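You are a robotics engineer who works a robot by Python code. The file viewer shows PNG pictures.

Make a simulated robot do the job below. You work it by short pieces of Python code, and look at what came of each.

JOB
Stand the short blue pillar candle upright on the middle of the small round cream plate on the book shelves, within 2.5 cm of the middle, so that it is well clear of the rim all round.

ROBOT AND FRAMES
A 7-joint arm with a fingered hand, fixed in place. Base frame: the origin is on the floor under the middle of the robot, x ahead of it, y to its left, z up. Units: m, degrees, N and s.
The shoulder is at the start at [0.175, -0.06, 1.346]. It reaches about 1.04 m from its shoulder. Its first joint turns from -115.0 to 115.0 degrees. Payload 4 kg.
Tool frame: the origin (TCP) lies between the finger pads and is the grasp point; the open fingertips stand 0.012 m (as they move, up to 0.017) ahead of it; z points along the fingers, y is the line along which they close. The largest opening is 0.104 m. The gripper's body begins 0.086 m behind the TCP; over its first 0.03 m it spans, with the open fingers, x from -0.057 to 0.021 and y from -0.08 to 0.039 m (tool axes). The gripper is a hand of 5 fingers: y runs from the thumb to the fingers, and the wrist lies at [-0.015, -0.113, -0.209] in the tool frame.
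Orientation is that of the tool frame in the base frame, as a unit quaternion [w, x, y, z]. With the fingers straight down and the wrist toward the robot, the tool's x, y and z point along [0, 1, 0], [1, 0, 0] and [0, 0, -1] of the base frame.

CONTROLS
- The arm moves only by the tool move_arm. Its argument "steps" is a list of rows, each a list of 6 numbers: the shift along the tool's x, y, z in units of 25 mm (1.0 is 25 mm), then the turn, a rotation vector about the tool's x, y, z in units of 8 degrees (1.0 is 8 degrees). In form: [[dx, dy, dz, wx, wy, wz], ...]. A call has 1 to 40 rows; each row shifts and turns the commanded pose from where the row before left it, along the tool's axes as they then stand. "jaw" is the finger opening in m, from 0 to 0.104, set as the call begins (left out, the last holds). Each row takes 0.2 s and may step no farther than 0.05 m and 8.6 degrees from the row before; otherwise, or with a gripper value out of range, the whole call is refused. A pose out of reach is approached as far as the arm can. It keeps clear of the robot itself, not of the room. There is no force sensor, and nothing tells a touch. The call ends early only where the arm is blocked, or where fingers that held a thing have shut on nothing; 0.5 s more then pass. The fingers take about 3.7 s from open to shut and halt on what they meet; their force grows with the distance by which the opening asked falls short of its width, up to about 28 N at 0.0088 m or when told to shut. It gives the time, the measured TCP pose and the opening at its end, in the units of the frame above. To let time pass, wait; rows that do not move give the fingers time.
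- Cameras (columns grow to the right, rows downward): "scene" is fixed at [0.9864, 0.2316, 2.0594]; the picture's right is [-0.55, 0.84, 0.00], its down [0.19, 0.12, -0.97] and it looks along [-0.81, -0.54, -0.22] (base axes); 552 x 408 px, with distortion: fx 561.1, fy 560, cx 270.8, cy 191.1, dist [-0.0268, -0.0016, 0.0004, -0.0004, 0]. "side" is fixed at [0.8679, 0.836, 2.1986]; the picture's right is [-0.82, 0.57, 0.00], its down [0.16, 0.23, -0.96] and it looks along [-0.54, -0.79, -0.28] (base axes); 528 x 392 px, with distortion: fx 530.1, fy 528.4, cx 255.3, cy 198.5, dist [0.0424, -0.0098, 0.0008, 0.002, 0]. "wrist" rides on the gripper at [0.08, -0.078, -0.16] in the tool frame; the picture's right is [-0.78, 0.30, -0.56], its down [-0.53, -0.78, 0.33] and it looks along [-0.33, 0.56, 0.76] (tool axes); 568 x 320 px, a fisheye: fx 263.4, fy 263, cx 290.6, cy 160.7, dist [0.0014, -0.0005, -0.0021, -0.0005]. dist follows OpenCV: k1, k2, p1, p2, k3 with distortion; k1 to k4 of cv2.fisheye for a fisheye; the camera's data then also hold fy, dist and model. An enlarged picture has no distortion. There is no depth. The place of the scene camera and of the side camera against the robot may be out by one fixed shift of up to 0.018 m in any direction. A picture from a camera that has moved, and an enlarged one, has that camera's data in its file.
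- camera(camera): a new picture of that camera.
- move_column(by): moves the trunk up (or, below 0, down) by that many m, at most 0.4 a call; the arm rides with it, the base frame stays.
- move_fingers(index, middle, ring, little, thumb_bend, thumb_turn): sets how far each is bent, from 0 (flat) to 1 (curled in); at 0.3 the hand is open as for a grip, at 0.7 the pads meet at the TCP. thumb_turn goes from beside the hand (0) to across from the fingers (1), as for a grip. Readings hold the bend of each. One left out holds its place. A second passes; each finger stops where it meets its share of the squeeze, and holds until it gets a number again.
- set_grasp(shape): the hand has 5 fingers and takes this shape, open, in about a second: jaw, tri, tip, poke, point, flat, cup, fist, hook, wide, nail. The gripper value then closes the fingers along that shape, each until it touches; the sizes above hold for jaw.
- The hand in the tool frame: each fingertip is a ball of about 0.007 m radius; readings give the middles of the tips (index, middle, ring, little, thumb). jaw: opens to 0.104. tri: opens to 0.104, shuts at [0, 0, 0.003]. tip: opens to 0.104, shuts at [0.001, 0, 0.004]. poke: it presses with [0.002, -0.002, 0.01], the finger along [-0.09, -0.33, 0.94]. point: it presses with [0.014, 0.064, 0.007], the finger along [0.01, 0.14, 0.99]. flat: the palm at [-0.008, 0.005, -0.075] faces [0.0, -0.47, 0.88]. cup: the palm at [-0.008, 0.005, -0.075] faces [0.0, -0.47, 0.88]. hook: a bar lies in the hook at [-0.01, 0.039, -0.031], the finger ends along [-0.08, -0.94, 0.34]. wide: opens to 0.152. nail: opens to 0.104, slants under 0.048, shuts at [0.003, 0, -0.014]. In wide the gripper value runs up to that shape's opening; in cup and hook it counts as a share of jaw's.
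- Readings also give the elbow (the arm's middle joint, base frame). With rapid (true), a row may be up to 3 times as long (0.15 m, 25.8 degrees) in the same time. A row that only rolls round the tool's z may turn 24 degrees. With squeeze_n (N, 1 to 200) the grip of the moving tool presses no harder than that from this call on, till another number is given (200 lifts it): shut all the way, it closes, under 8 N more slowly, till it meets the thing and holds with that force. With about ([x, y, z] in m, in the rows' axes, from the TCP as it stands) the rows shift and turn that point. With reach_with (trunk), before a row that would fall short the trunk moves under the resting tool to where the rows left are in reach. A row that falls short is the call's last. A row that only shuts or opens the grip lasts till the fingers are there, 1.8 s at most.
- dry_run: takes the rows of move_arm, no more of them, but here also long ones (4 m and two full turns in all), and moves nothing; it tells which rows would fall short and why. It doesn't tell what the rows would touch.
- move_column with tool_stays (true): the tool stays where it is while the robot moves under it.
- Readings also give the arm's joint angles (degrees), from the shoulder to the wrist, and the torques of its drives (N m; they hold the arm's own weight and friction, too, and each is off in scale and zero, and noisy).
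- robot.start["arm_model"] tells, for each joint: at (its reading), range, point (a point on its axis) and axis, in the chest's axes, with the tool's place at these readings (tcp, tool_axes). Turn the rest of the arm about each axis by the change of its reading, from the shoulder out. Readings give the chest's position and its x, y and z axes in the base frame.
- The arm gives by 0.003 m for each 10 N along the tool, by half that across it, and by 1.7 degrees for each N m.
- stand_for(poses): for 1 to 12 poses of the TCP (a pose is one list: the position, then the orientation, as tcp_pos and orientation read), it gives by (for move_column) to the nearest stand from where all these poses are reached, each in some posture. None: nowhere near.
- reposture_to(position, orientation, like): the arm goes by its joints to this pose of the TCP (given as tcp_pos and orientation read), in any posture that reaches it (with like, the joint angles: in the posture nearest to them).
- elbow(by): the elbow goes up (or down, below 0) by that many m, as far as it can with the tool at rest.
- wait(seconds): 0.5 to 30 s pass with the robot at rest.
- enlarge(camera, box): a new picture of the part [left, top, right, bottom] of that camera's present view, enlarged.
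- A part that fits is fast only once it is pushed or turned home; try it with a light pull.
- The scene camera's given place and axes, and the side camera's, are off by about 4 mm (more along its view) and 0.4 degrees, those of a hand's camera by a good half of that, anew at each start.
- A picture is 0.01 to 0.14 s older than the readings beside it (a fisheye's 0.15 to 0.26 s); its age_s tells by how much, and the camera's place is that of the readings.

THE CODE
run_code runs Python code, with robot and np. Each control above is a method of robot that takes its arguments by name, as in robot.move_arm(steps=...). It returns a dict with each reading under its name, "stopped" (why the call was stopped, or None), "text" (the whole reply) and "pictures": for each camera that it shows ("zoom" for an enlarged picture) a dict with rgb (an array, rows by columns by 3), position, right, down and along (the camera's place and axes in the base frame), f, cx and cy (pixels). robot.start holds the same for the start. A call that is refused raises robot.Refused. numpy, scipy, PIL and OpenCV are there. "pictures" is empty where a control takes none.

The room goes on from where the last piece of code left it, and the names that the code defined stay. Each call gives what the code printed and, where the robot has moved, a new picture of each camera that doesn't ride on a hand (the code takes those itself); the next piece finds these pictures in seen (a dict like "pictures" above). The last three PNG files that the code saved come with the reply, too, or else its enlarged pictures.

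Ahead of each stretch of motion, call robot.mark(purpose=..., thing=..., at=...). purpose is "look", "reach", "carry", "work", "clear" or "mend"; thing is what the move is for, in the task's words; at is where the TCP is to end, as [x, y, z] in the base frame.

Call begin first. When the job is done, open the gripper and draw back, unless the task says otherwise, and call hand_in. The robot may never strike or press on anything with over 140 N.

Request:
begin()

```text
The code runs in /workdir/runs/start0.
clock: 0.0
tcp_pos: [0.2429, -0.2769, 1.8236]
orientation: [0.001, 0.707, 0.707, 0.0]
gripper_width: 0.1037
shape: jaw
bend: [0.3, 0.3, 0.3, 0.3, 0.3, 0.97]
fingertips: [[0.0061, 0.0579, 0.0024], [-0.0108, 0.0596, 0.0038], [-0.028, 0.0596, 0.0001], [-0.0428, 0.0571, -0.0194], [0.0002, -0.0592, 0.0024]]
joint angles: [33.4, -16.2, -38.1, 62.2, 27.6, 115.1, -56.1]
joint torques: [-0.35, 0.68, 0.92, -4.49, 0.72, -0.61, 0.11]
elbow: [0.0877, -0.0338, 1.7598]
trunk travel left (down, up): [-0.881, 0.029]
chest position: [0.1758, -0.0012, 1.3447]
chest axes: [[1.0, -0.0004, -0.0002], [0.0004, 1.0, 0.0004], [0.0002, -0.0004, 1.0]]
at 0 s; pictures: scene, side
```

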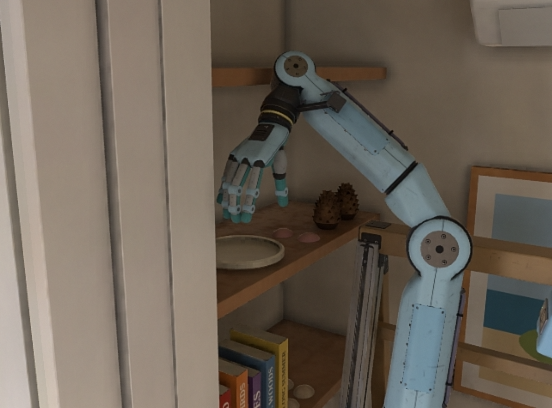

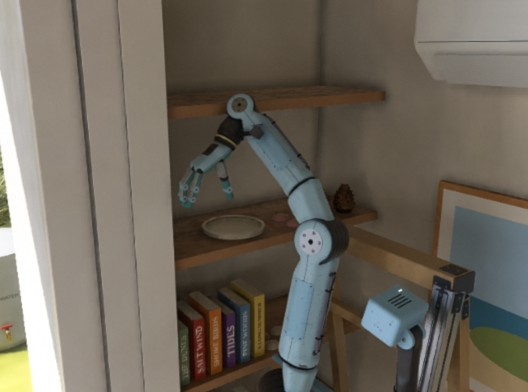

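```python
from PIL import Image
import json
print({k:v for k,v in robot.start.items() if k not in('pictures','text')})
r=robot.camera(camera='wrist')
p=r['pictures']['wrist']
print({k:v for k,v in p.items() if k!='rgb'})
Image.fromarray(p['rgb']).resize((1136,640),Image.LANCZOS).save('w0.png')
w0=p
for c in ('scene','side'):
    p=robot.start['pictures'][c]
    print({k:v for k,v in p.items() if k!='rgb'})
    im=Image.fromarray(p['rgb']);im.resize((im.width*2,im.height*2),Image.LANCZOS).save(c+'0.png')
```

```text
{'stopped': None, 'clock': 0.0, 'tcp_pos': [0.2429, -0.2769, 1.8236], 'orientation': [0.001, 0.707, 0.707, 0.0], 'gripper_width': 0.1037, 'shape': 'jaw', 'bend': [0.3, 0.3, 0.3, 0.3, 0.3, 0.97], 'fingertips': [[0.0061, 0.0579, 0.0024], [-0.0108, 0.0596, 0.0038], [-0.028, 0.0596, 0.0001], [-0.0428, 0.0571, -0.0194], [0.0002, -0.0592, 0.0024]], 'joint angles': [33.4, -16.2, -38.1, 62.2, 27.6, 115.1, -56.1], 'joint torques': [-0.35, 0.68, 0.92, -4.49, 0.72, -0.61, 0.11], 'elbow': [0.0877, -0.0338, 1.7598], 'trunk travel left (down, up)': [-0.881, 0.029], 'chest position': [0.1758, -0.0012, 1.3447], 'chest axes': [[1.0, -0.0004, -0.0002], [0.0004, 1.0, 0.0004], [0.0002, -0.0004, 1.0]], 'arm_model': {'at': [33.36, -16.25, -38.13, 62.16, 27.64, 115.12, -56.08], 'range': [[-112.0, 112.0], [-18.0, 155.0], [-147.0, 147.0], [2.0, 147.0], [-164.0, 164.0], [-115.0, 115.0], [-172.0, 172.0]], 'point': [[-0.0003, -0.0595, -0.0996], [-0.0003, -0.0595, 0.0004], [-0.0301, -0.0399, 0.1225], [-0.0878, -0.0314, 0.4163], [-0.0837, -0.0988, 0.5236], [-0.0458, -0.2909, 0.688], [-0.0037, -0.2909, 0.6321]], 'axis': [[0.0002, -0.0004, -1.0], [0.5499, 0.8352, -0.0002], [-0.2339, 0.1543, 0.9599], [0.9276, 0.3311, 0.1728], [0.1482, -0.7511, 0.6433], [0.6627, 0.5583, 0.4991], [0.6017, -0.0002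, -0.7987]], 'slides': [False, False, False, False, False, False, False], 'tcp': [0.0676, -0.2759, 0.4788], 'tool_axes': [[0.0, 1.0, -0.0003], [1.0, 0.0, -0.0001], [-0.0001, -0.0003, -1.0]]}}
{'position': array([ 0.1655, -0.1966,  1.9829]), 'right': array([ 0.2953, -0.7762,  0.557 ]), 'down': array([-0.7782, -0.5337, -0.3309]), 'along': array([ 0.5542, -0.3359, -0.7616]), 'f': 263.4, 'cx': 290.6, 'cy': 160.7, 'fy': 263.0, 'dist': array([ 0.0014, -0.0005, -0.0021, -0.0005]), 'model': 'fisheye', 'age_s': 0.186}
{'position': array([0.9864, 0.2316, 2.0594]), 'right': array([-0.5496,  0.8354,  0.    ]), 'down': array([ 0.1857,  0.1221, -0.975 ]), 'along': array([-0.8146, -0.5358, -0.2222]), 'f': 561.1, 'cx': 270.8, 'cy': 191.1, 'fy': 560.0, 'dist': array([-0.0268, -0.0016,  0.0004, -0.0004,  0.    ]), 'model': 'radial', 'age_s': 0.08}
{'position': array([0.8679, 0.836 , 2.1986]), 'right': array([-0.8237,  0.567 ,  0.    ]), 'down': array([ 0.1587,  0.2306, -0.96  ]), 'along': array([-0.5444, -0.7908, -0.2799]), 'f': 530.1, 'cx': 255.3, 'cy': 198.5, 'fy': 528.4, 'dist': array([ 0.0424, -0.0098,  0.0008,  0.002 ,  0.    ]), 'model': 'radial', 'age_s': 0.087}
at 0 s; pictures: w0.png, scene0.png, side0.png
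```

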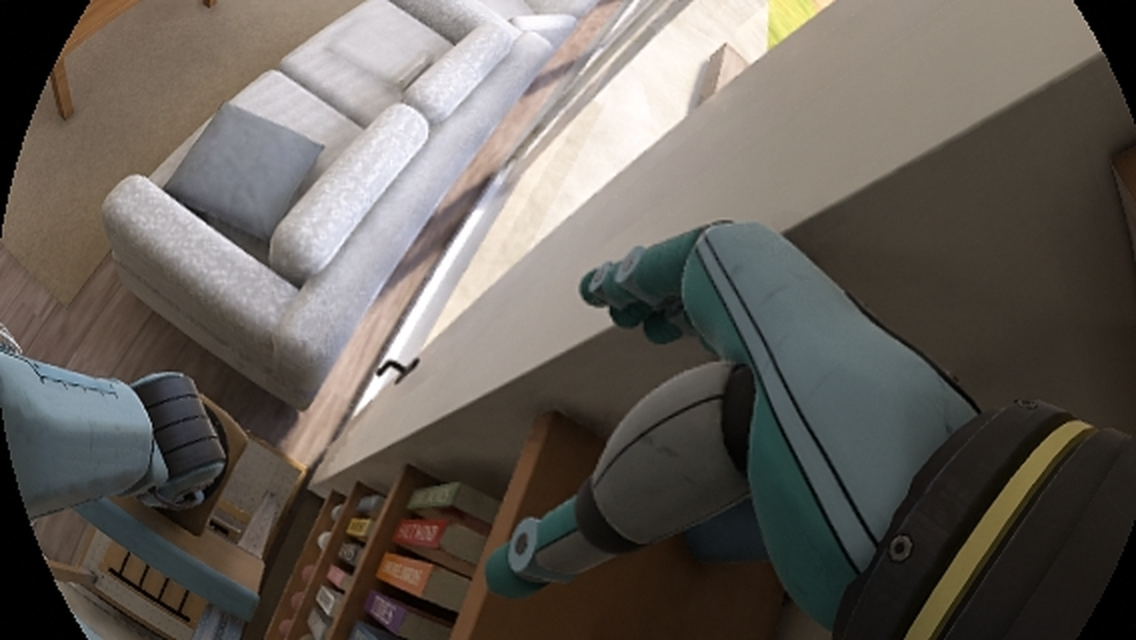

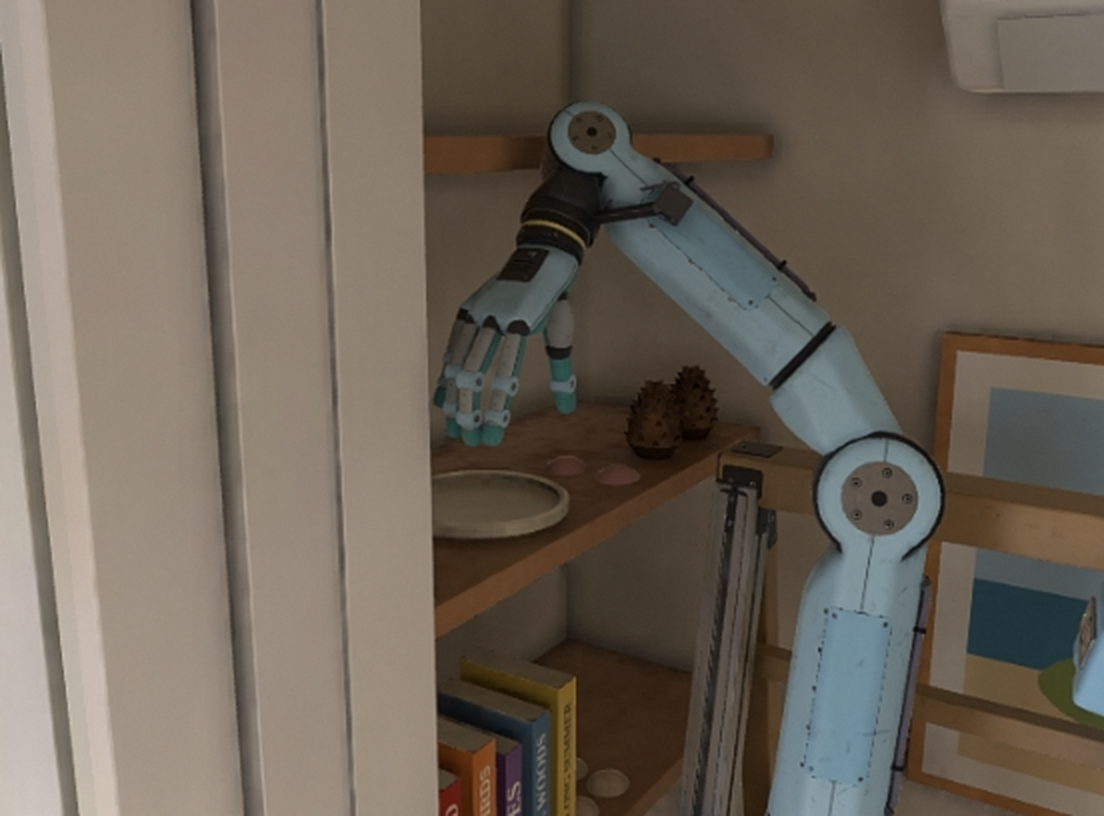

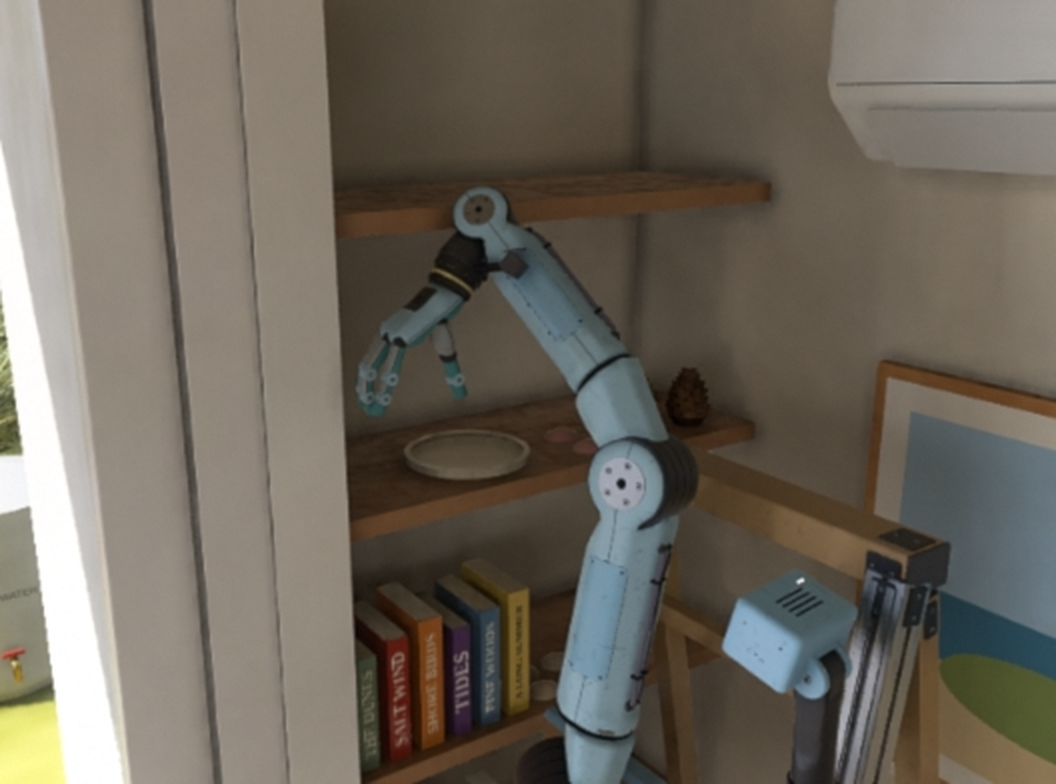

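```python
import cv2
from scipy.spatial.transform import Rotation as Rot
def ray(p,u,v):
    K=np.array([[p['f'],0,p['cx']],[0,p.get('fy',p['f']),p['cy']],[0,0,1.]])
    pt=np.array([[[u,v]]],float)
    m=p.get('model')
    if m=='fisheye':
        x=(u-p['cx'])/p['f'];y=(v-p['cy'])/p['fy'];td=np.hypot(x,y);t=td;k=p['dist']
        for i in range(20): t=td/(1+k[0]*t**2+k[1]*t**4+k[2]*t**6+k[3]*t**8)
        d=np.array([x/td*np.sin(t),y/td*np.sin(t),np.cos(t)])
    elif m=='radial':
        x,y=cv2.undistortPoints(pt,K,np.array(p['dist']))[0,0];d=np.array([x,y,1])
    else:
        d=np.array([(u-p['cx'])/p['f'],(v-p['cy'])/p.get('fy',p['f']),1])
    d=d[0]*np.array(p['right'])+d[1]*np.array(p['down'])+d[2]*np.array(p['along'])
    return np.array(p['position']),d/np.linalg.norm(d)
def proj(p,P):
    P=np.atleast_2d(P)-np.array(p['position'])
    c=P@np.array([p['right'],p['down'],p['along']]).T
    m=p.get('model');fy=p.get('fy',p['f'])
    if m=='fisheye':
        r=np.hypot(c[:,0],c[:,1]);t=np.arctan2(r,c[:,2]);k=p['dist'];td=t*(1+k[0]*t**2+k[1]*t**4+k[2]*t**6+k[3]*t**8)
        x=c[:,0]/r*td;y=c[:,1]/r*td
    else:
        x=c[:,0]/c[:,2];y=c[:,1]/c[:,2]
        if m=='radial':
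            k=p['dist'];r2=x*x+y*y;s=1+k[0]*r2+k[1]*r2*r2
            x,y=x*s+2*k[2]*x*y+k[3]*(r2+2*x*x),y*s+k[2]*(r2+2*y*y)+2*k[3]*x*y
    return np.c_[x*p['f']+p['cx'],y*fy+p['cy']]
def tri(*rays):
    A=np.zeros((3,3));b=np.zeros(3)
    for o,d in rays:
        M=np.eye(3)-np.outer(d,d);A+=M;b+=M@o
    X=np.linalg.solve(A,b)
    return X,[np.linalg.norm(np.cross(X-o,d)) for o,d in rays]
def onplane(r,ax,val):
    o,d=r;return o+d*(val-o[ax])/d[ax]
def zoom(cam,box,name,gam=1.0):
    z=robot.enlarge(camera=cam,box=box)['pictures']['zoom']
    im=(255*(z['rgb']/255.)**gam).astype(np.uint8)
    Image.fromarray(im).save(name);print(name,z['rgb'].shape,{k:v for k,v in z.items() if k!='rgb'})
    return z
zs=zoom('scene',[200,170,400,320],'zs.png',0.7)
zd=zoom('side',[160,170,400,300],'zd.png',0.7)
zw=zoom('wrist',[220,170,420,320],'zw.png',0.6)
```

```text
zs.png (411, 552, 3) {'position': array([0.9864, 0.2316, 2.0594]), 'right': array([-0.5496,  0.8354,  0.    ]), 'down': array([ 0.1857,  0.1221, -0.975 ]), 'along': array([-0.8146, -0.5358, -0.2222]), 'f': 1529.6, 'cx': 195.9, 'cy': 57.7, 'age_s': 0.08}
zd.png (393, 528, 3) {'position': array([0.8679, 0.836 , 2.1986]), 'right': array([-0.8237,  0.567 ,  0.    ]), 'down': array([ 0.1587,  0.2306, -0.96  ]), 'along': array([-0.5444, -0.7908, -0.2799]), 'f': 1169.6, 'cx': 210.2, 'cy': 115.8, 'age_s': 0.087}
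zw.png (568, 568, 3) {'position': array([ 0.1655, -0.1966,  1.9829]), 'right': array([ 0.2953, -0.7762,  0.557 ]), 'down': array([-0.7782, -0.5337, -0.3309]), 'along': array([ 0.5542, -0.3359, -0.7616]), 'f': 605.4, 'cx': 190.7, 'cy': 40.5, 'age_s': 0.186}
at 0 s; pictures: zs.png, zd.png, zw.png
```

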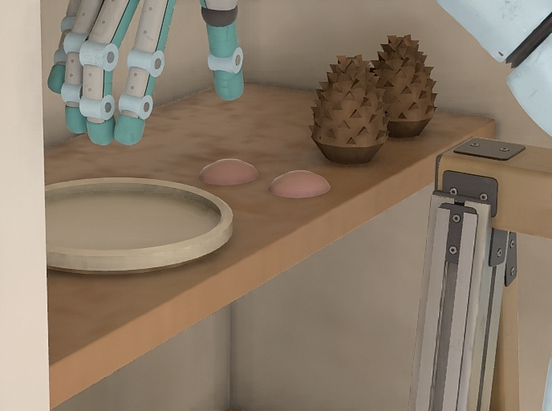

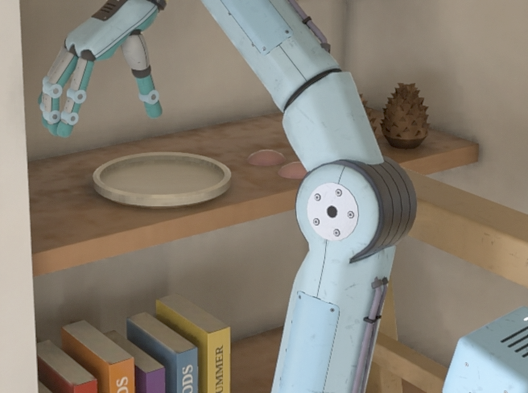

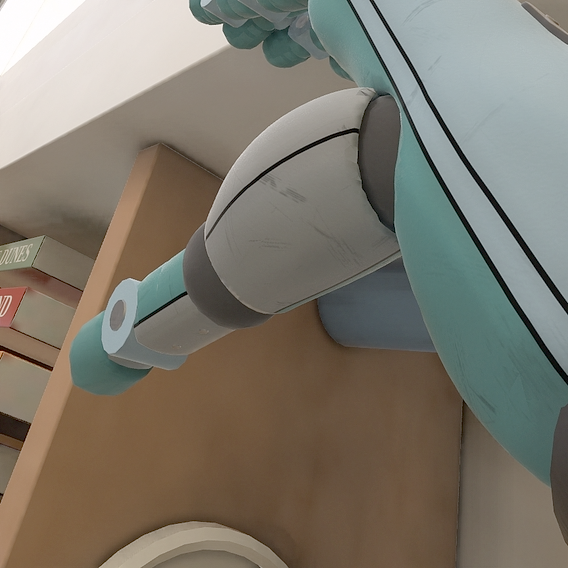

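```python
zs2=zoom('scene',[205,215,305,290],'zs.png',0.7)
zd2=zoom('side',[190,195,280,260],'zd.png',0.7)
zw2=zoom('wrist',[200,60,568,320],'zw.png',0.6)
```

```text
zs.png (411, 552, 3) {'position': array([0.9864, 0.2316, 2.0594]), 'right': array([-0.5496,  0.8354,  0.    ]), 'down': array([ 0.1857,  0.1221, -0.975 ]), 'along': array([-0.8146, -0.5358, -0.2222]), 'f': 3064.5, 'cx': 362.2, 'cy': -130.9, 'age_s': 0.08}
zd.png (393, 528, 3) {'position': array([0.8679, 0.836 , 2.1986]), 'right': array([-0.8237,  0.567 ,  0.    ]), 'down': array([ 0.1587,  0.2306, -0.96  ]), 'along': array([-0.5444, -0.7908, -0.2799]), 'f': 3111.0, 'cx': 383.1, 'cy': 25.7, 'age_s': 0.087}
zw.png (568, 568, 3) {'position': array([ 0.1655, -0.1966,  1.9829]), 'right': array([ 0.2953, -0.7762,  0.557 ]), 'down': array([-0.7782, -0.5337, -0.3309]), 'along': array([ 0.5542, -0.3359, -0.7616]), 'f': 132.4, 'cx': 283.8, 'cy': 283.8, 'age_s': 0.186}
at 0 s; pictures: zs.png, zd.png, zw.png
```

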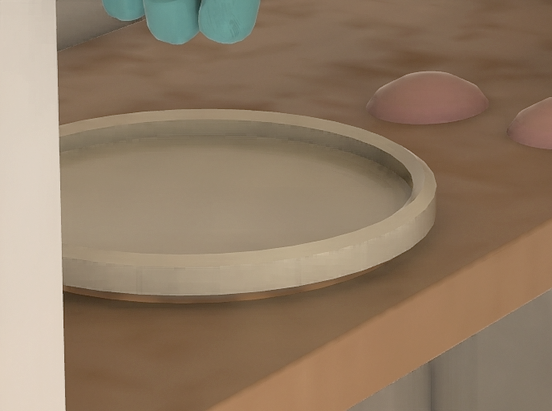

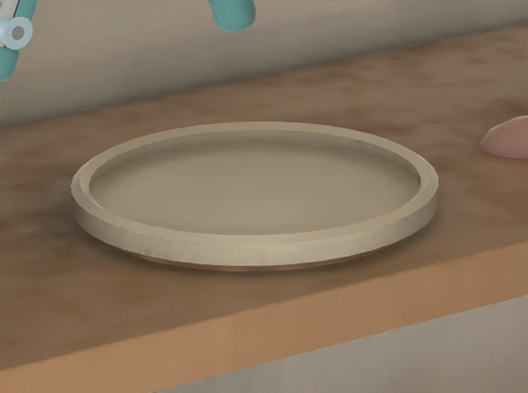

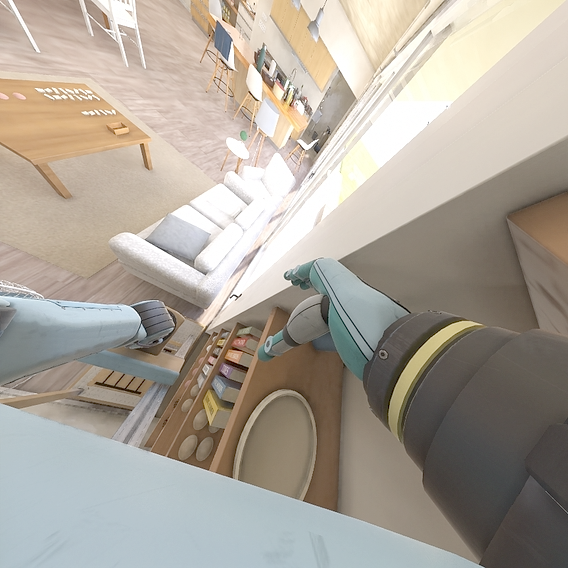

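```python
from scipy.optimize import least_squares
def circ(c,r,n=360):
    a=np.linspace(0,2*np.pi,n,endpoint=False);return np.c_[c[0]+r*np.cos(a),c[1]+r*np.sin(a),np.full(n,c[2])]
obs=[(zd2,[(71,186),(439,181),(255,122),(255,245),(130,137),(380,139),(130,229),(380,225)]),(zs2,[(436,186),(200,109),(190,268),(64,125),(64,261),(350,127),(350,246)])]
def res(x):
    o=[]
    for p,pts in obs:
        q=proj(p,circ(x[:3],x[3],3000))
        for u in pts:o.append(np.min(np.linalg.norm(q-u,axis=1)))
    return o
x0=tri(ray(zd2,255,183),ray(zs2,195,187));print(x0)
s=least_squares(res,np.r_[x0[0],0.09],diff_step=1e-3,x_scale=0.01);print(s.x,np.round(s.fun,1))
print('shelf corner top',tri(ray(zs,495,121),ray(zd,479,144)))
print('shelf corner bot',tri(ray(zs,495,141),ray(zd,478,161)))
S=robot.start['pictures']['scene'];D=robot.start['pictures']['side']
print('upper shelf corner top',tri(ray(S,386.5,68),ray(D,385,91.5)))
print('upper shelf corner bot',tri(ray(S,386,79),ray(D,385,100)))
print('thumb tip',tri(ray(zs,229,87),ray(zd,154,110)))
zw3=zoom('wrist',[180,230,440,320],'zw.png',0.6)
zw4=zoom('wrist',[480,20,568,180],'zw4.png',0.6)
```

```text
(array([ 0.05708341, -0.45903932,  1.66767019]), [np.float64(0.0008577134801241767), np.float64(0.0008577134801239967)])
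[ 0.05392546 -0.46374349  1.66702479  0.09671151] [2.1 2.1 2.5 1.7 4.7 0.3 3.4 4.1 2.7 0.5 1.4 2.1 3.2 0.9 1.6]
shelf corner top (array([-0.4491079 , -0.34557029,  1.64947327]), [np.float64(0.002245276867871883), np.float64(0.002245276867871583)])
shelf corner bot (array([-0.4461472 , -0.34288099,  1.62624348]), [np.float64(0.0007028115967641138), np.float64(0.0007028115967638435)])
upper shelf corner top (array([-0.44376809, -0.34429031,  2.05076575]), [np.float64(0.0020935201299999875), np.float64(0.0020935201299995244)])
upper shelf corner bot (array([-0.44971744, -0.346948  ,  2.02277847]), [np.float64(0.002876299599229905), np.float64(0.0028762995992295095)])
thumb tip (array([ 0.18493484, -0.27050779,  1.82586047]), [np.float64(0.0010532544142747775), np.float64(0.0010532544142746003)])
zw.png (568, 568, 3) {'position': array([ 0.1655, -0.1966,  1.9829]), 'right': array([ 0.2953, -0.7762,  0.557 ]), 'down': array([-0.7782, -0.5337, -0.3309]), 'along': array([ 0.5542, -0.3359, -0.7616]), 'f': 449.4, 'cx': 232.1, 'cy': 43.9, 'age_s': 0.186}
zw4.png (568, 568, 3) {'position': array([ 0.1655, -0.1966,  1.9829]), 'right': array([ 0.2953, -0.7762,  0.557 ]), 'down': array([-0.7782, -0.5337, -0.3309]), 'along': array([ 0.5542, -0.3359, -0.7616]), 'f': 250.4, 'cx': 30.8, 'cy': 536.9, 'age_s': 0.186}
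at 0 s; pictures: zw.png, zw4.png
```

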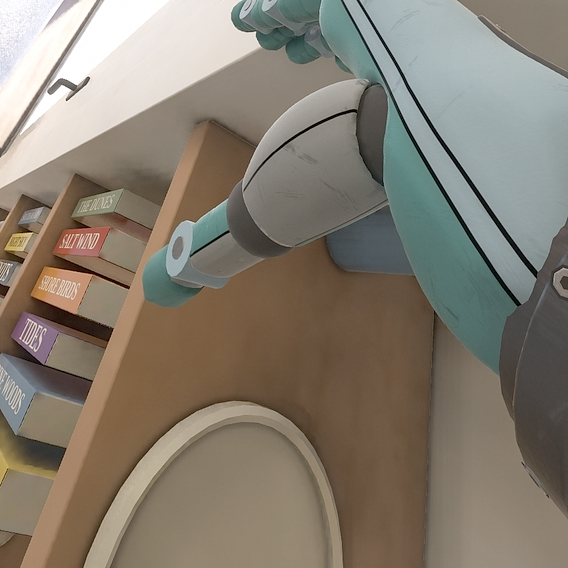

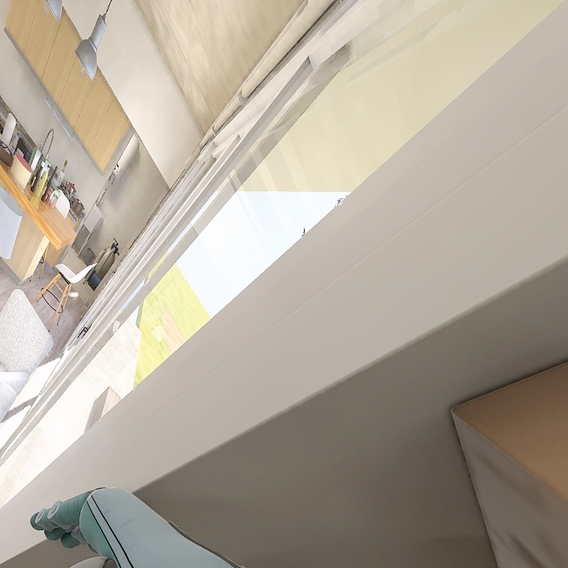

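```python
def fitcirc(obs,x0,fixed={}):
    def full(x):
        x=x.copy()
        for k,v in fixed.items():x[k]=v
        return x
    def res(x):
        x=full(x);o=[]
        for p,pts in obs:
            q=proj(p,circ(x[:3],x[3],720)).astype(np.float64)
            for u in pts:
                d=np.linalg.norm(q-u,axis=1);i=d.argmin();t=q[(i+1)%720]-q[i-1];t/=np.linalg.norm(t)
                e=np.array(u)-q[i];o.append((t[0]*e[1]-t[1]*e[0])/p['f']*np.linalg.norm(x[:3]-p['position'])*1000)
        return o
    s=least_squares(res,np.array(x0,float),x_scale=0.01,diff_step=1e-5);return full(s.x),np.round(s.fun,1)
print(fitcirc(obs,[.055,-.46,1.667,.097]))
ow=[(zw3,[(232,401),(283,415),(310,444),(335,500),(343,560),(190,414),(150,452),(110,508),(86,565)])]
print(fitcirc(ow,[.055,-.46,1.667,.097],{3:0.097}))
print(fitcirc(ow+obs,[.055,-.46,1.667,.097]))
for z in (1.64,1.645,1.65):
    print(z)
    for n,p,u in [('front corner',zw,(160,143)),('front edge',zw,(5,565)),('side edge',zw,(222,178)),('back',zw,(464,405)),('back',zw,(457,560)),('cand',zw,(318,305)),('cand',zw,(323,330)),('cand',zw,(345,346))]:
        print(n,np.round(onplane(ray(p,*u),2,z),4))
print('upper corner',onplane(ray(zw4,452,408),2,2.02),ray(zw4,452,408))
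print('side edge of shelf',[onplane(ray(zd,*u),2,1.649) for u in [(34,253),(290,195),(30,162),(280,115)]])
# wall corner (vertical edge)
for p,us in [(zw,[(0,167),(230,47)]),(zw4,[(135,490),(567,257)]),(zd,[(20,5),(38,385)]),(zs,[(40,5),(50,400)])]:
    for u in us:
        o,d=ray(p,*u);print(o[:2],np.degrees(np.arctan2(d[1],d[0])))
zc=zoom('wrist',[330,240,400,295],'zc.png',0.5)
```

```text
(array([ 0.05629457, -0.46088579,  1.66863505,  0.09603855]), array([-1.2, -0.2,  1.1, -0.4,  2.2, -0.2, -1.4, -1.4,  0.6, -0.1,  1.1,
       -0.9,  2. , -0.8,  0.9]))
(array([ 0.05343451, -0.45776058,  1.67013206,  0.097     ]), array([-0.1, -1.8, -1.5,  1. ,  1.2,  2.6,  0. ,  0.6, -1.8]))
(array([ 0.05555546, -0.45885865,  1.66878514,  0.09572646]), array([-1.4, -3.1, -2.2,  1.2,  2.2,  2. ,  0.3,  1.9,  0.6,  0.8, -1.6,
        1.5, -0.6,  3. , -0.3, -1. , -2.1, -1.2,  0. ,  1.1, -0.4,  2.5,
       -1.1,  0.4]))
1.64
front corner [ 0.3307 -0.3534  1.64  ]
front edge [ 0.1063 -0.3542  1.64  ]
side edge [ 0.3322 -0.4076  1.64  ]
back [ 0.2713 -0.6837  1.64  ]
back [ 0.1725 -0.6829  1.64  ]
cand [ 0.2856 -0.5148  1.64  ]
cand [ 0.2714 -0.5234  1.64  ]
cand [ 0.2687 -0.5467  1.64  ]
1.645
front corner [ 0.3283 -0.3512  1.645 ]
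front edge [ 0.1071 -0.3519  1.645 ]
side edge [ 0.3297 -0.4046  1.645 ]
back [ 0.2698 -0.6766  1.645 ]
back [ 0.1724 -0.6758  1.645 ]
cand [ 0.2838 -0.5102  1.645 ]
cand [ 0.2699 -0.5187  1.645 ]
cand [ 0.2672 -0.5416  1.645 ]
1.65
front corner [ 0.3259 -0.3489  1.65  ]
front edge [ 0.108  -0.3496  1.65  ]
side edge [ 0.3273 -0.4015  1.65  ]
back [ 0.2683 -0.6695  1.65  ]
back [ 0.1723 -0.6687  1.65  ]
cand [ 0.2821 -0.5056  1.65  ]
cand [ 0.2684 -0.5139  1.65  ]
cand [ 0.2657 -0.5365  1.65  ]
upper corner [ 0.32128725 -0.34329572  2.02      ] (array([ 0.1655, -0.1966,  1.9829]), array([ 0.71732955, -0.67546717,  0.17082866]))
side edge of shelf [array([ 0.30544525, -0.35301244,  1.649     ]), array([-0.07201581, -0.33759228,  1.649     ]), array([ 0.15677978, -0.66682606,  1.649     ]), array([-0.30053849, -0.65414518,  1.649     ])]
[ 0.1655 -0.1966] -34.20075108268508
[ 0.1655 -0.1966] -34.75365614839222
[ 0.1655 -0.1966] -34.187549224936866
[ 0.1655 -0.1966] -34.274473061827514
[0.8679 0.836 ] -115.18412550426551
[0.8679 0.836 ] -115.20975166980168
[0.9864 0.2316] -140.74388071651939
[0.9864 0.2316] -140.77915204322272
zc.png (568, 568, 3) {'position': array([ 0.1655, -0.1966,  1.9829]), 'right': array([ 0.2953, -0.7762,  0.557 ]), 'down': array([-0.7782, -0.5337, -0.3309]), 'along': array([ 0.5542, -0.3359, -0.7616]), 'f': 1710.3, 'cx': -265.9, 'cy': -496.8, 'age_s': 0.186}
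at 0 s; pictures: zc.png
```

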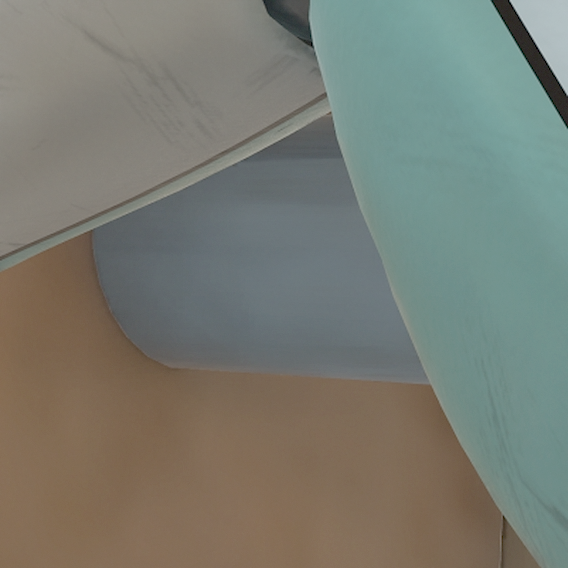

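```python
def az(p,u):
    o,d=ray(p,*u);return np.arctan2(d[1],d[0])
print(np.degrees([az(zc,u) for u in [(180,369),(428,384),(300,131),(331,127)]]))
for z in (1.645,1.65,1.655):
    P=np.array([onplane(ray(zc,*u),2,z) for u in [(92,235),(94,265),(105,302),(124,336),(148,358),(172,367)]]);print(np.round(P,4))
    print(fitcirc([(zc,[(92,235),(94,265),(105,302),(124,336),(148,358),(172,367)])],[.29,-.53,z,.025],{2:z}))
def r2(o,a):return np.r_[o,0],np.array([np.cos(np.radians(a)),np.sin(np.radians(a)),0])
print(tri(r2([.1655,-.1966],-34.3),r2([.8679,.836],-115.2)))
print(tri(r2([.1655,-.1966],-34.3),r2([.9864,.2316],-140.76)))
print(tri(r2([.8679,.836],-115.2),r2([.9864,.2316],-140.76)))
za=zoom('scene',[200,30,400,240],'za.png',0.7)
zb=zoom('side',[160,80,320,220],'zb.png',0.7)
ze=zoom('side',[240,180,528,392],'ze.png',0.7)
```

```text
[-73.64525226 -73.55458966 -65.08905199 -65.01745027]
[[ 0.2871 -0.5088  1.645 ]
 [ 0.2806 -0.5111  1.645 ]
 [ 0.2737 -0.5167  1.645 ]
 [ 0.2685 -0.5247  1.645 ]
 [ 0.2665 -0.5338  1.645 ]
 [ 0.2673 -0.5423  1.645 ]]
(array([ 0.29387255, -0.53522097,  1.645     ,  0.02752101]), array([-0.1,  0.1, -0.1,  0. , -0. ,  0. ]))
[[ 0.2853 -0.5041  1.65  ]
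 [ 0.2789 -0.5065  1.65  ]
 [ 0.2721 -0.512   1.65  ]
 [ 0.267  -0.5199  1.65  ]
 [ 0.265  -0.5288  1.65  ]
 [ 0.2658 -0.5372  1.65  ]]
(array([ 0.29197299, -0.5302103 ,  1.65      ,  0.02711377]), array([-0.1,  0.1, -0.1,  0. , -0. ,  0. ]))
[[ 0.2835 -0.4995  1.655 ]
 [ 0.2772 -0.5018  1.655 ]
 [ 0.2705 -0.5072  1.655 ]
 [ 0.2655 -0.515   1.655 ]
 [ 0.2635 -0.5238  1.655 ]
 [ 0.2643 -0.532   1.655 ]]
(array([ 0.29007342, -0.52519963,  1.655     ,  0.02670654]), array([-0.1,  0.1, -0.1,  0. , -0. ,  0. ]))
(array([ 0.3293878 , -0.30839668,  0.        ]), [np.float64(6.938893903907228e-17), np.float64(5.551115123125783e-17)])
(array([ 0.32712855, -0.30685552,  0.        ]), [np.float64(1.3877787807814457e-17), np.float64(5.551115123125783e-17)])
(array([ 0.33197606, -0.30289635,  0.        ]), [np.float64(5.551115123125783e-17), np.float64(1.1102230246251565e-16)])
za.png (411, 552, 3) {'position': array([0.9864, 0.2316, 2.0594]), 'right': array([-0.5496,  0.8354,  0.    ]), 'down': array([ 0.1857,  0.1221, -0.975 ]), 'along': array([-0.8146, -0.5358, -0.2222]), 'f': 1091.1, 'cx': 218.8, 'cy': 315.2, 'age_s': 0.08}
zb.png (393, 528, 3) {'position': array([0.8679, 0.836 , 2.1986]), 'right': array([-0.8237,  0.567 ,  0.    ]), 'down': array([ 0.1587,  0.2306, -0.96  ]), 'along': array([-0.5444, -0.7908, -0.2799]), 'f': 1485.0, 'cx': 306.7, 'cy': 332.3, 'age_s': 0.087}
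ze.png (393, 528, 3) {'position': array([0.8679, 0.836 , 2.1986]), 'right': array([-0.8237,  0.567 ,  0.    ]), 'down': array([ 0.1587,  0.2306, -0.96  ]), 'along': array([-0.5444, -0.7908, -0.2799]), 'f': 984.0, 'cx': 28.5, 'cy': 34.5, 'age_s': 0.087}
at 0 s; pictures: za.png, zb.png, ze.png
```

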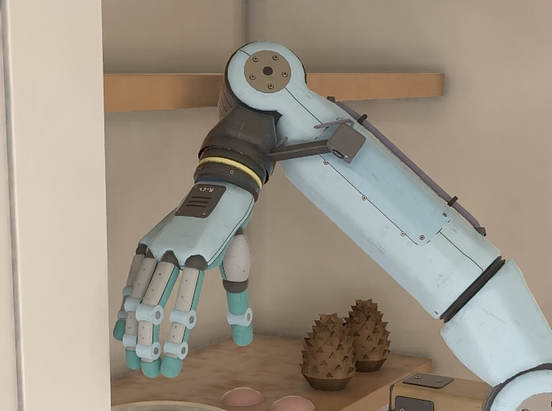

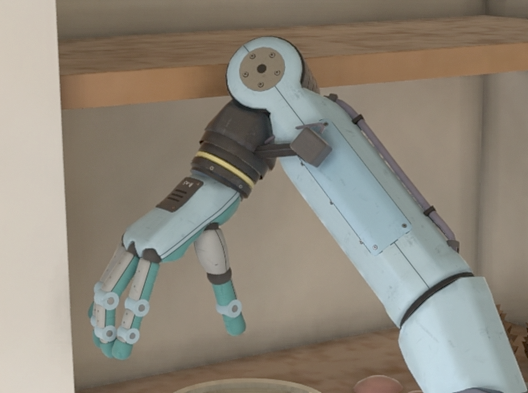

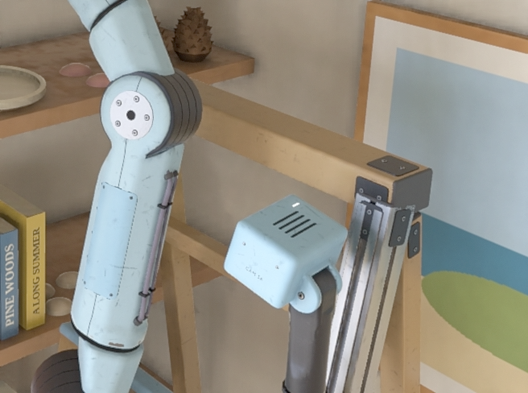

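```python
o,d=ray(zc,428,384);t=np.hypot(.2658-o[0],-.5372-o[1])/np.hypot(d[0],d[1]);print('candle at least to z',o+d*t)
o,d=ray(ze,388,165);m=np.array([1,-1,1]);print('column top',tri(ray(zs,490,150),(o*m,d*m)))
for n,a,b in [('shell1',(229,175),(266,159)),('cone',(403,100),(407,120))]:print(n,tri(ray(zs,*a),ray(zd,*b)))
print('cam',tri(ray(za,346,141),ray(zb,312,146)),'wrist cap',tri(ray(za,267,71),ray(zb,261,69)))
AM=robot.start['arm_model'];CH=np.array(robot.start['chest position'])
def fk(q,ch=None):
    ch=CH if ch is None else ch
    R=np.eye(3);t=np.zeros(3);pts=[];axs=[]
    for i in range(7):
        p=np.array(AM['point'][i]);a=np.array(AM['axis'][i]);a=a/np.linalg.norm(a)
        pts.append(R@p+t+ch);axs.append(R@a)
        Ri=Rot.from_rotvec(a*np.radians(q[i]-AM['at'][i])).as_matrix()
        t=t+R@(p-Ri@p);R=R@Ri
    return R@np.array(AM['tcp'])+t+ch,R@np.array(AM['tool_axes']).T,np.array(pts),np.array(axs)
lo,hi=np.array(AM['range']).T
def ik(P,R,q):
    q=np.array(q,float)
    for it in range(60):
        p,r,pts,axs=fk(q)
        e=np.r_[P-p,0.3*Rot.from_matrix(R@r.T).as_rotvec()]
        if np.linalg.norm(e)<1e-4:break
        J=np.vstack([np.cross(axs,p-pts).T,0.3*axs.T])
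        dq=J.T@np.linalg.solve(J@J.T+1e-4*np.eye(6),e)
        q=np.clip(q+np.degrees(dq),lo,hi)
    return q,np.linalg.norm(e)
def q2R(q):return Rot.from_quat([q[1],q[2],q[3],q[0]]).as_matrix()
def R2q(R):
    q=Rot.from_matrix(R).as_quat();return [q[3],q[0],q[1],q[2]]
def ori(tilt,yaw=0):
    t=np.radians(tilt)
    R=np.array([[np.cos(t),0,np.sin(t)],[0,-1,0],[np.sin(t),0,-np.cos(t)]]).T
    return Rot.from_euler('z',yaw,degrees=True).as_matrix()@R
def rows(poses):
    out=[]
    for (p0,R0),(p1,R1) in zip(poses[:-1],poses[1:]):
        out.append(np.r_[R0.T@(p1-p0)/0.025,np.degrees(Rot.from_matrix(R0.T@R1).as_rotvec())/8].tolist())
    return out
# hand as spheres in the tool frame
HS=[('idx',[.006,.059,.003],.009),('mid',[-.011,.059,.004],.009),('ring',[-.028,.06,0],.009),('lit',[-.043,.057,-.019],.009),('thumb',[0,-.06,.002],.009),
('idxk',[.012,.053,-.03],.013),('midk',[-.011,.062,-.03],.013),('litk',[-.046,.052,-.04],.013),('kn1',[.010,.028,-.08],.015),('kn4',[-.044,.028,-.08],.015),('thb',[0,-.052,-.06],.018),
('palm',[-.018,-.015,-.105],.04),('cuff',[-.015,-.06,-.14],.042),('cuff2',[-.015,-.085,-.17],.045),('wrist',[-.015,-.113,-.209],.05),('cam',[.08,-.078,-.16],.028)]
BOX={'wall':([.328,-1,0],[1,-.305,3]),'shelf':([-.45,-.67,1.62],[.33,-.345,1.65]),'upper':([-.45,-.67,2.018],[.33,-.345,2.05]),'back':([-1,-1,0],[1,-.665,3]),'plate':([-.042,-.557,1.65],[.152,-.363,1.67])}
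def bd(p,b):
    a=np.maximum(np.array(b[0])-p,p-np.array(b[1]));return np.linalg.norm(np.maximum(a,0))+min(a.max(),0)
def clear(P,R,q=None):
    sp=[(n,P+R@np.array(c),r) for n,c,r in HS]
    if q is not None:
        pts=fk(q)[2]
        sp+=[('fore',pts[3]+(pts[5]-pts[3])*s,.05) for s in np.linspace(0,.9,10)]+[('upper',pts[1]+(pts[3]-pts[1])*s,.06) for s in np.linspace(0,1,8)]
    return {k:min((round(float(bd(c,b)-r),3),n) for n,c,r in sp) for k,b in BOX.items()}
P0=np.array(robot.start['tcp_pos']);R0=q2R(robot.start['orientation']);Q0=robot.start['joint angles']
print(clear(P0,R0,Q0))
for tilt in (35,45,55):
  for yaw in (0,-10):
    R=ori(tilt,yaw);P=np.array([.292,-.531,1.705])-R@np.array([-.003,0,.008]);q,e=ik(P,R,Q0);print(tilt,yaw,np.round(q),e,np.round(fk(q)[2][3],3),clear(P,R,q))
```

```text
candle at least to z [ 0.26601842 -0.5371356   1.72316723]
column top (array([-0.08017549, -0.19985692,  1.72994263]), [np.float64(0.000261347320772676), np.float64(0.0002613473207725629)])
shell1 (array([-0.12861072, -0.466436  ,  1.65321768]), [np.float64(0.0014524008391039677), np.float64(0.0014524008391038356)])
cone (array([-0.35001715, -0.4032089 ,  1.68773774]), [np.float64(0.005052111350082205), np.float64(0.005052111350082308)])
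cam (array([ 0.15925496, -0.18545134,  1.99910008]), [np.float64(0.00029795151537018855), np.float64(0.0002979515153703006)]) wrist cap (array([ 0.15985763, -0.2625503 ,  2.05617102]), [np.float64(0.0005259883396171866), np.float64(0.0005259883396167438)])
{'wall': (0.016, 'midk'), 'shelf': (0.169, 'ring'), 'upper': (0.003, 'wrist'), 'back': (0.323, 'wrist'), 'plate': (0.168, 'thumb')}
35 0 [ 59.  -7. -29.  86.  27.  61.   8.] 7.552190758183264e-05 [ 0.149 -0.055  1.77 ] {'wall': (0.022, 'idx'), 'shelf': (0.038, 'ring'), 'upper': (0.092, 'wrist'), 'back': (0.059, 'midk'), 'plate': (0.082, 'litk')}
35 -10 [ 71.  -9. -15.  89.  19.  55.  21.] 2.328285417419689e-05 [ 0.155 -0.034  1.77 ] {'wall': (0.018, 'thumb'), 'shelf': (0.038, 'ring'), 'upper': (0.092, 'wrist'), 'back': (0.065, 'midk'), 'plate': (0.073, 'litk')}
45 0 [ 59.  -8. -32.  91.  39.  59.   4.] 6.074424087004624e-07 [ 0.144 -0.048  1.77 ] {'wall': (0.024, 'idx'), 'shelf': (0.034, 'ring'), 'upper': (0.108, 'cam'), 'back': (0.059, 'midk'), 'plate': (0.069, 'kn4')}
45 -10 [ 71. -11. -18.  94.  31.  51.  16.] 2.4756769044188826e-05 [ 0.149 -0.022  1.768] {'wall': (0.019, 'thumb'), 'shelf': (0.034, 'ring'), 'upper': (0.108, 'cam'), 'back': (0.066, 'idx'), 'plate': (0.066, 'litk')}
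55 0 [ 69.  -8. -27.  96.  53.  59.  -3.] 1.7998930567721124e-06 [ 0.15  -0.045  1.77 ] {'wall': (0.026, 'idx'), 'shelf': (0.029, 'lit'), 'upper': (0.121, 'cam'), 'back': (0.059, 'midk'), 'plate': (0.053, 'kn4')}
55 -10 [ 76. -12. -17. 100.  47.  48.   7.] 8.835836778817453e-05 [ 0.151 -0.013  1.768] {'wall': (0.02, 'thumb'), 'shelf': (0.029, 'lit'), 'upper': (0.121, 'cam'), 'back': (0.066, 'midk'), 'plate': (0.051, 'kn4')}
at 0 s; pictures: none, as the robot has not moved
```

```python
BOX['frame']=([-.16,-.24,0],[-.04,.24,1.735]);BOX['candle']=([.262,-.562,1.65],[.322,-.5,1.77])
W=np.array([-.015,-.113,-.209])
def ease(n,ramp=0.25):
    t=(np.arange(n)+.5)/n;v=np.minimum(1,np.minimum(t,1-t)/ramp);return np.r_[0,np.cumsum(v)/v.sum()]
def bez(C,s):
    C=[np.array(c,float) for c in C]
    while len(C)>1:C=[a+(b-a)*s for a,b in zip(C[:-1],C[1:])]
    return C[0]
def slerp(Ra,Rb,s):return Ra@Rot.from_rotvec(Rot.from_matrix(Ra.T@Rb).as_rotvec()*s).as_matrix()
def check(poses,q):
    for P,R in poses:
        q,e=ik(P,R,q);c=clear(P,R,q)
        print(np.round(P,3),np.round(q).astype(int),round(e,4),np.round(fk(q)[2][3],2),{k:v for k,v in c.items() if v[0]<0.06})
    return q
Rg=ori(45);Ppre=np.array([.218,-.531,1.775])
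w0_=P0+R0@W;w1=Ppre+Rg@W
poses=[]
for s in ease(18):
    R=slerp(R0,Rg,s);w=bez([w0_,[.085,-.275,1.96],[.055,-.33,1.92],w1],s);poses.append((w-R@W,R))
check(poses,Q0)
rw=rows(poses);print(np.round(np.abs(rw).max(0),2))
print(robot.dry_run(steps=rw)['text'])
```

```text
[ 0.243 -0.277  1.824] [ 33 -16 -38  62  28 115 -56] 0.0001 [ 0.09 -0.03  1.76] {'wall': (0.016, 'midk'), 'upper': (0.003, 'wrist')}
[ 0.243 -0.277  1.822] [ 33 -17 -38  63  27 114 -55] 0.0 [ 0.09 -0.03  1.76] {'wall': (0.015, 'midk'), 'upper': (0.004, 'wrist')}
[ 0.243 -0.277  1.819] [ 34 -18 -37  64  27 113 -54] 0.0 [ 0.08 -0.03  1.76] {'wall': (0.014, 'midk'), 'upper': (0.005, 'wrist')}
[ 0.244 -0.278  1.814] [ 38 -18 -35  67  29 111 -52] 0.0011 [ 0.08 -0.02  1.76] {'wall': (0.013, 'midk'), 'upper': (0.006, 'wrist')}
[ 0.245 -0.281  1.808] [ 46 -18 -33  70  31 109 -50] 0.0027 [ 0.09 -0.01  1.76] {'wall': (0.014, 'midk'), 'upper': (0.008, 'wrist')}
[ 0.245 -0.289  1.8  ] [ 53 -18 -30  73  34 106 -48] 0.0034 [0.1  0.01 1.76] {'wall': (0.016, 'idx'), 'upper': (0.011, 'wrist')}
[ 0.246 -0.3    1.794] [ 58 -18 -29  76  36 103 -45] 0.0025 [0.11 0.01 1.76] {'wall': (0.017, 'idx'), 'upper': (0.014, 'wrist')}
[ 0.245 -0.314  1.789] [ 61 -18 -29  78  38 100 -41] 0.0007 [0.11 0.01 1.76] {'wall': (0.02, 'idx'), 'upper': (0.018, 'wrist')}
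[ 0.245 -0.33   1.785] [ 62 -18 -29  80  39  97 -37] 0.0 [0.11 0.01 1.76] {'wall': (0.024, 'idx'), 'upper': (0.022, 'wrist')}
[ 0.243 -0.35   1.782] [ 64 -17 -30  81  40  94 -33] 0.0 [0.12 0.01 1.76] {'wall': (0.03, 'idx'), 'upper': (0.026, 'wrist')}
[ 0.241 -0.372  1.779] [ 66 -15 -30  81  41  91 -29] 0.0 [0.12 0.   1.76] {'wall': (0.037, 'idx'), 'upper': (0.03, 'wrist'), 'candle': (0.053, 'lit')}
[ 0.238 -0.396  1.777] [ 67 -14 -31  82  42  88 -25] 0.0 [ 0.13 -0.01  1.76] {'wall': (0.045, 'idx'), 'upper': (0.036, 'wrist'), 'candle': (0.032, 'ring')}
[ 0.235 -0.422  1.776] [ 68 -12 -32  81  43  85 -20] 0.0 [ 0.14 -0.02  1.77] {'wall': (0.054, 'idx'), 'upper': (0.042, 'wrist'), 'candle': (0.014, 'mid')}
[ 0.231 -0.449  1.775] [ 70 -10 -32  81  44  82 -15] 0.0 [ 0.14 -0.03  1.77] {'upper': (0.047, 'wrist'), 'candle': (0.005, 'idx')}
[ 0.227 -0.478  1.775] [ 71  -7 -33  79  45  80 -10] 0.0 [ 0.15 -0.05  1.77] {'upper': (0.047, 'cam'), 'candle': (0.011, 'idx')}
[ 0.223 -0.501  1.775] [ 71  -5 -33  78  45  78  -6] 0.0 [ 0.15 -0.06  1.77] {'upper': (0.046, 'cam'), 'candle': (0.019, 'idx')}
[ 0.22  -0.517  1.775] [ 72  -4 -33  77  46  77  -2] 0.0 [ 0.16 -0.07  1.77] {'upper': (0.046, 'cam'), 'candle': (0.027, 'idx')}
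[ 0.219 -0.528  1.775] [ 72  -3 -34  76  46  76   0] 0.0 [ 0.16 -0.08  1.77] {'upper': (0.045, 'cam'), 'candle': (0.035, 'idx')}
[ 0.218 -0.531  1.775] [ 72  -2 -34  76  46  76   0] 0.0 [ 0.16 -0.08  1.77] {'upper': (0.045, 'cam'), 'back': (0.059, 'midk'), 'candle': (0.038, 'idx')}
[0.7  1.03 0.27 0.32 0.32 0.78]
every row is in reach
fingertips at the last pose, as now bent (base frame): [[0.224, -0.589, 1.777], [0.213, -0.59, 1.764], [0.198, -0.59, 1.755], [0.174, -0.588, 1.758], [0.219, -0.472, 1.774]]
at 0 s; pictures: scene, side
```

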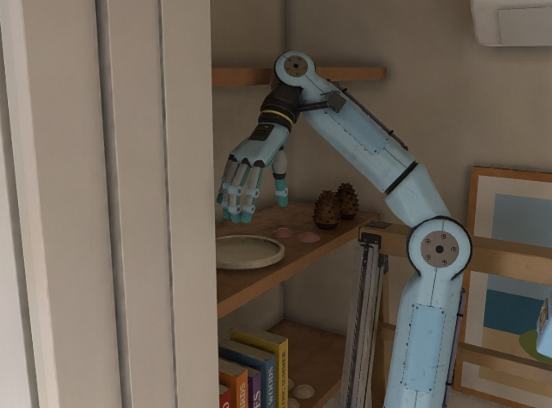

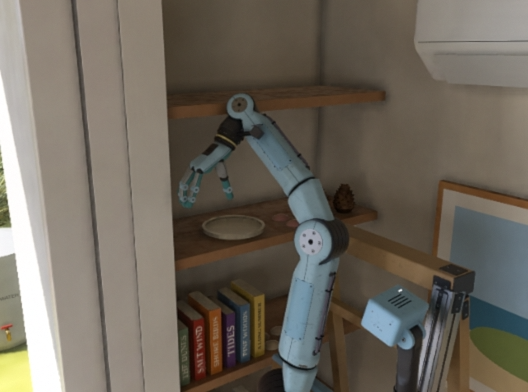

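```python
Ppre=np.array([.215,-.531,1.778]);w1=Ppre+Rg@W
poses=[]
for s in ease(18):
    R=slerp(R0,Rg,s);w=bez([w0_,[.09,-.272,1.975],[.025,-.335,1.925],w1],s);poses.append((w-R@W,R))
check(poses,Q0)
rw=rows(poses);print(np.round(np.abs(rw).max(0),2))
print(robot.dry_run(steps=rw)['text'])
```

```text
[ 0.243 -0.277  1.824] [ 33 -16 -38  62  28 115 -56] 0.0001 [ 0.09 -0.03  1.76] {'wall': (0.016, 'midk'), 'upper': (0.003, 'wrist')}
[ 0.243 -0.277  1.823] [ 33 -17 -38  63  28 115 -55] 0.0 [ 0.09 -0.03  1.76] {'wall': (0.015, 'midk'), 'upper': (0.004, 'wrist')}
[ 0.244 -0.277  1.821] [ 34 -17 -37  64  28 113 -54] 0.0001 [ 0.08 -0.03  1.76] {'wall': (0.014, 'midk'), 'upper': (0.005, 'wrist')}
[ 0.245 -0.278  1.817] [ 37 -18 -36  66  28 111 -51] 0.0005 [ 0.08 -0.02  1.76] {'wall': (0.013, 'midk'), 'upper': (0.006, 'wrist')}
[ 0.245 -0.281  1.812] [ 43 -18 -34  69  31 109 -49] 0.0021 [ 0.09 -0.01  1.76] {'wall': (0.014, 'midk'), 'upper': (0.008, 'wrist')}
[ 0.244 -0.288  1.807] [ 50 -18 -32  72  33 106 -47] 0.0025 [0.1  0.   1.76] {'wall': (0.017, 'idx'), 'upper': (0.009, 'wrist')}
[ 0.243 -0.299  1.802] [ 54 -18 -31  74  35 104 -44] 0.0016 [0.1  0.01 1.76] {'wall': (0.02, 'idx'), 'upper': (0.011, 'wrist')}
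[ 0.24  -0.313  1.797] [ 56 -18 -32  76  37 101 -40] 0.0001 [0.1  0.01 1.76] {'wall': (0.025, 'idx'), 'upper': (0.012, 'wrist')}
[ 0.237 -0.331  1.793] [ 58 -17 -33  77  38  98 -36] 0.0 [0.11 0.01 1.76] {'wall': (0.032, 'idx'), 'upper': (0.015, 'wrist')}
[ 0.233 -0.351  1.79 ] [ 60 -16 -34  78  39  95 -32] 0.0 [0.11 0.   1.76] {'wall': (0.04, 'idx'), 'upper': (0.018, 'wrist')}
[ 0.229 -0.373  1.787] [ 61 -15 -35  79  40  92 -29] 0.0 [ 0.12 -0.    1.76] {'wall': (0.048, 'idx'), 'upper': (0.023, 'wrist'), 'candle': (0.058, 'ring')}
[ 0.225 -0.397  1.784] [ 63 -13 -36  79  41  89 -25] 0.0 [ 0.12 -0.01  1.77] {'wall': (0.058, 'idx'), 'upper': (0.029, 'wrist'), 'candle': (0.037, 'ring')}
[ 0.222 -0.423  1.782] [ 64 -11 -37  79  43  87 -20] 0.0 [ 0.13 -0.02  1.77] {'upper': (0.036, 'wrist'), 'candle': (0.022, 'mid')}
[ 0.218 -0.451  1.78 ] [ 65  -9 -38  79  44  84 -16] 0.0 [ 0.14 -0.04  1.77] {'upper': (0.042, 'wrist'), 'candle': (0.017, 'idx')}
[ 0.216 -0.479  1.779] [ 66  -7 -38  78  45  81 -10] 0.0 [ 0.15 -0.05  1.77] {'upper': (0.043, 'cam'), 'candle': (0.023, 'idx')}
[ 0.215 -0.502  1.778] [ 67  -5 -38  77  46  79  -6] 0.0 [ 0.15 -0.07  1.77] {'upper': (0.043, 'cam'), 'candle': (0.027, 'idx')}
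[ 0.215 -0.518  1.778] [ 68  -3 -39  76  46  78  -3] 0.0 [ 0.15 -0.08  1.77] {'upper': (0.043, 'cam'), 'candle': (0.033, 'idx')}
[ 0.215 -0.528  1.778] [ 68  -3 -39  75  46  77   0] 0.0 [ 0.16 -0.08  1.77] {'upper': (0.042, 'cam'), 'candle': (0.039, 'idx')}
[ 0.215 -0.531  1.778] [ 68  -2 -39  75  46  76   0] 0.0 [ 0.16 -0.08  1.77] {'upper': (0.042, 'cam'), 'back': (0.059, 'midk'), 'candle': (0.041, 'idx')}
[0.76 1.04 0.2  0.32 0.32 0.78]
every row is in reach
fingertips at the last pose, as now bent (base frame): [[0.221, -0.589, 1.78], [0.21, -0.59, 1.767], [0.195, -0.59, 1.758], [0.171, -0.588, 1.761], [0.216, -0.472, 1.776]]
at 0 s; pictures: scene, side
```

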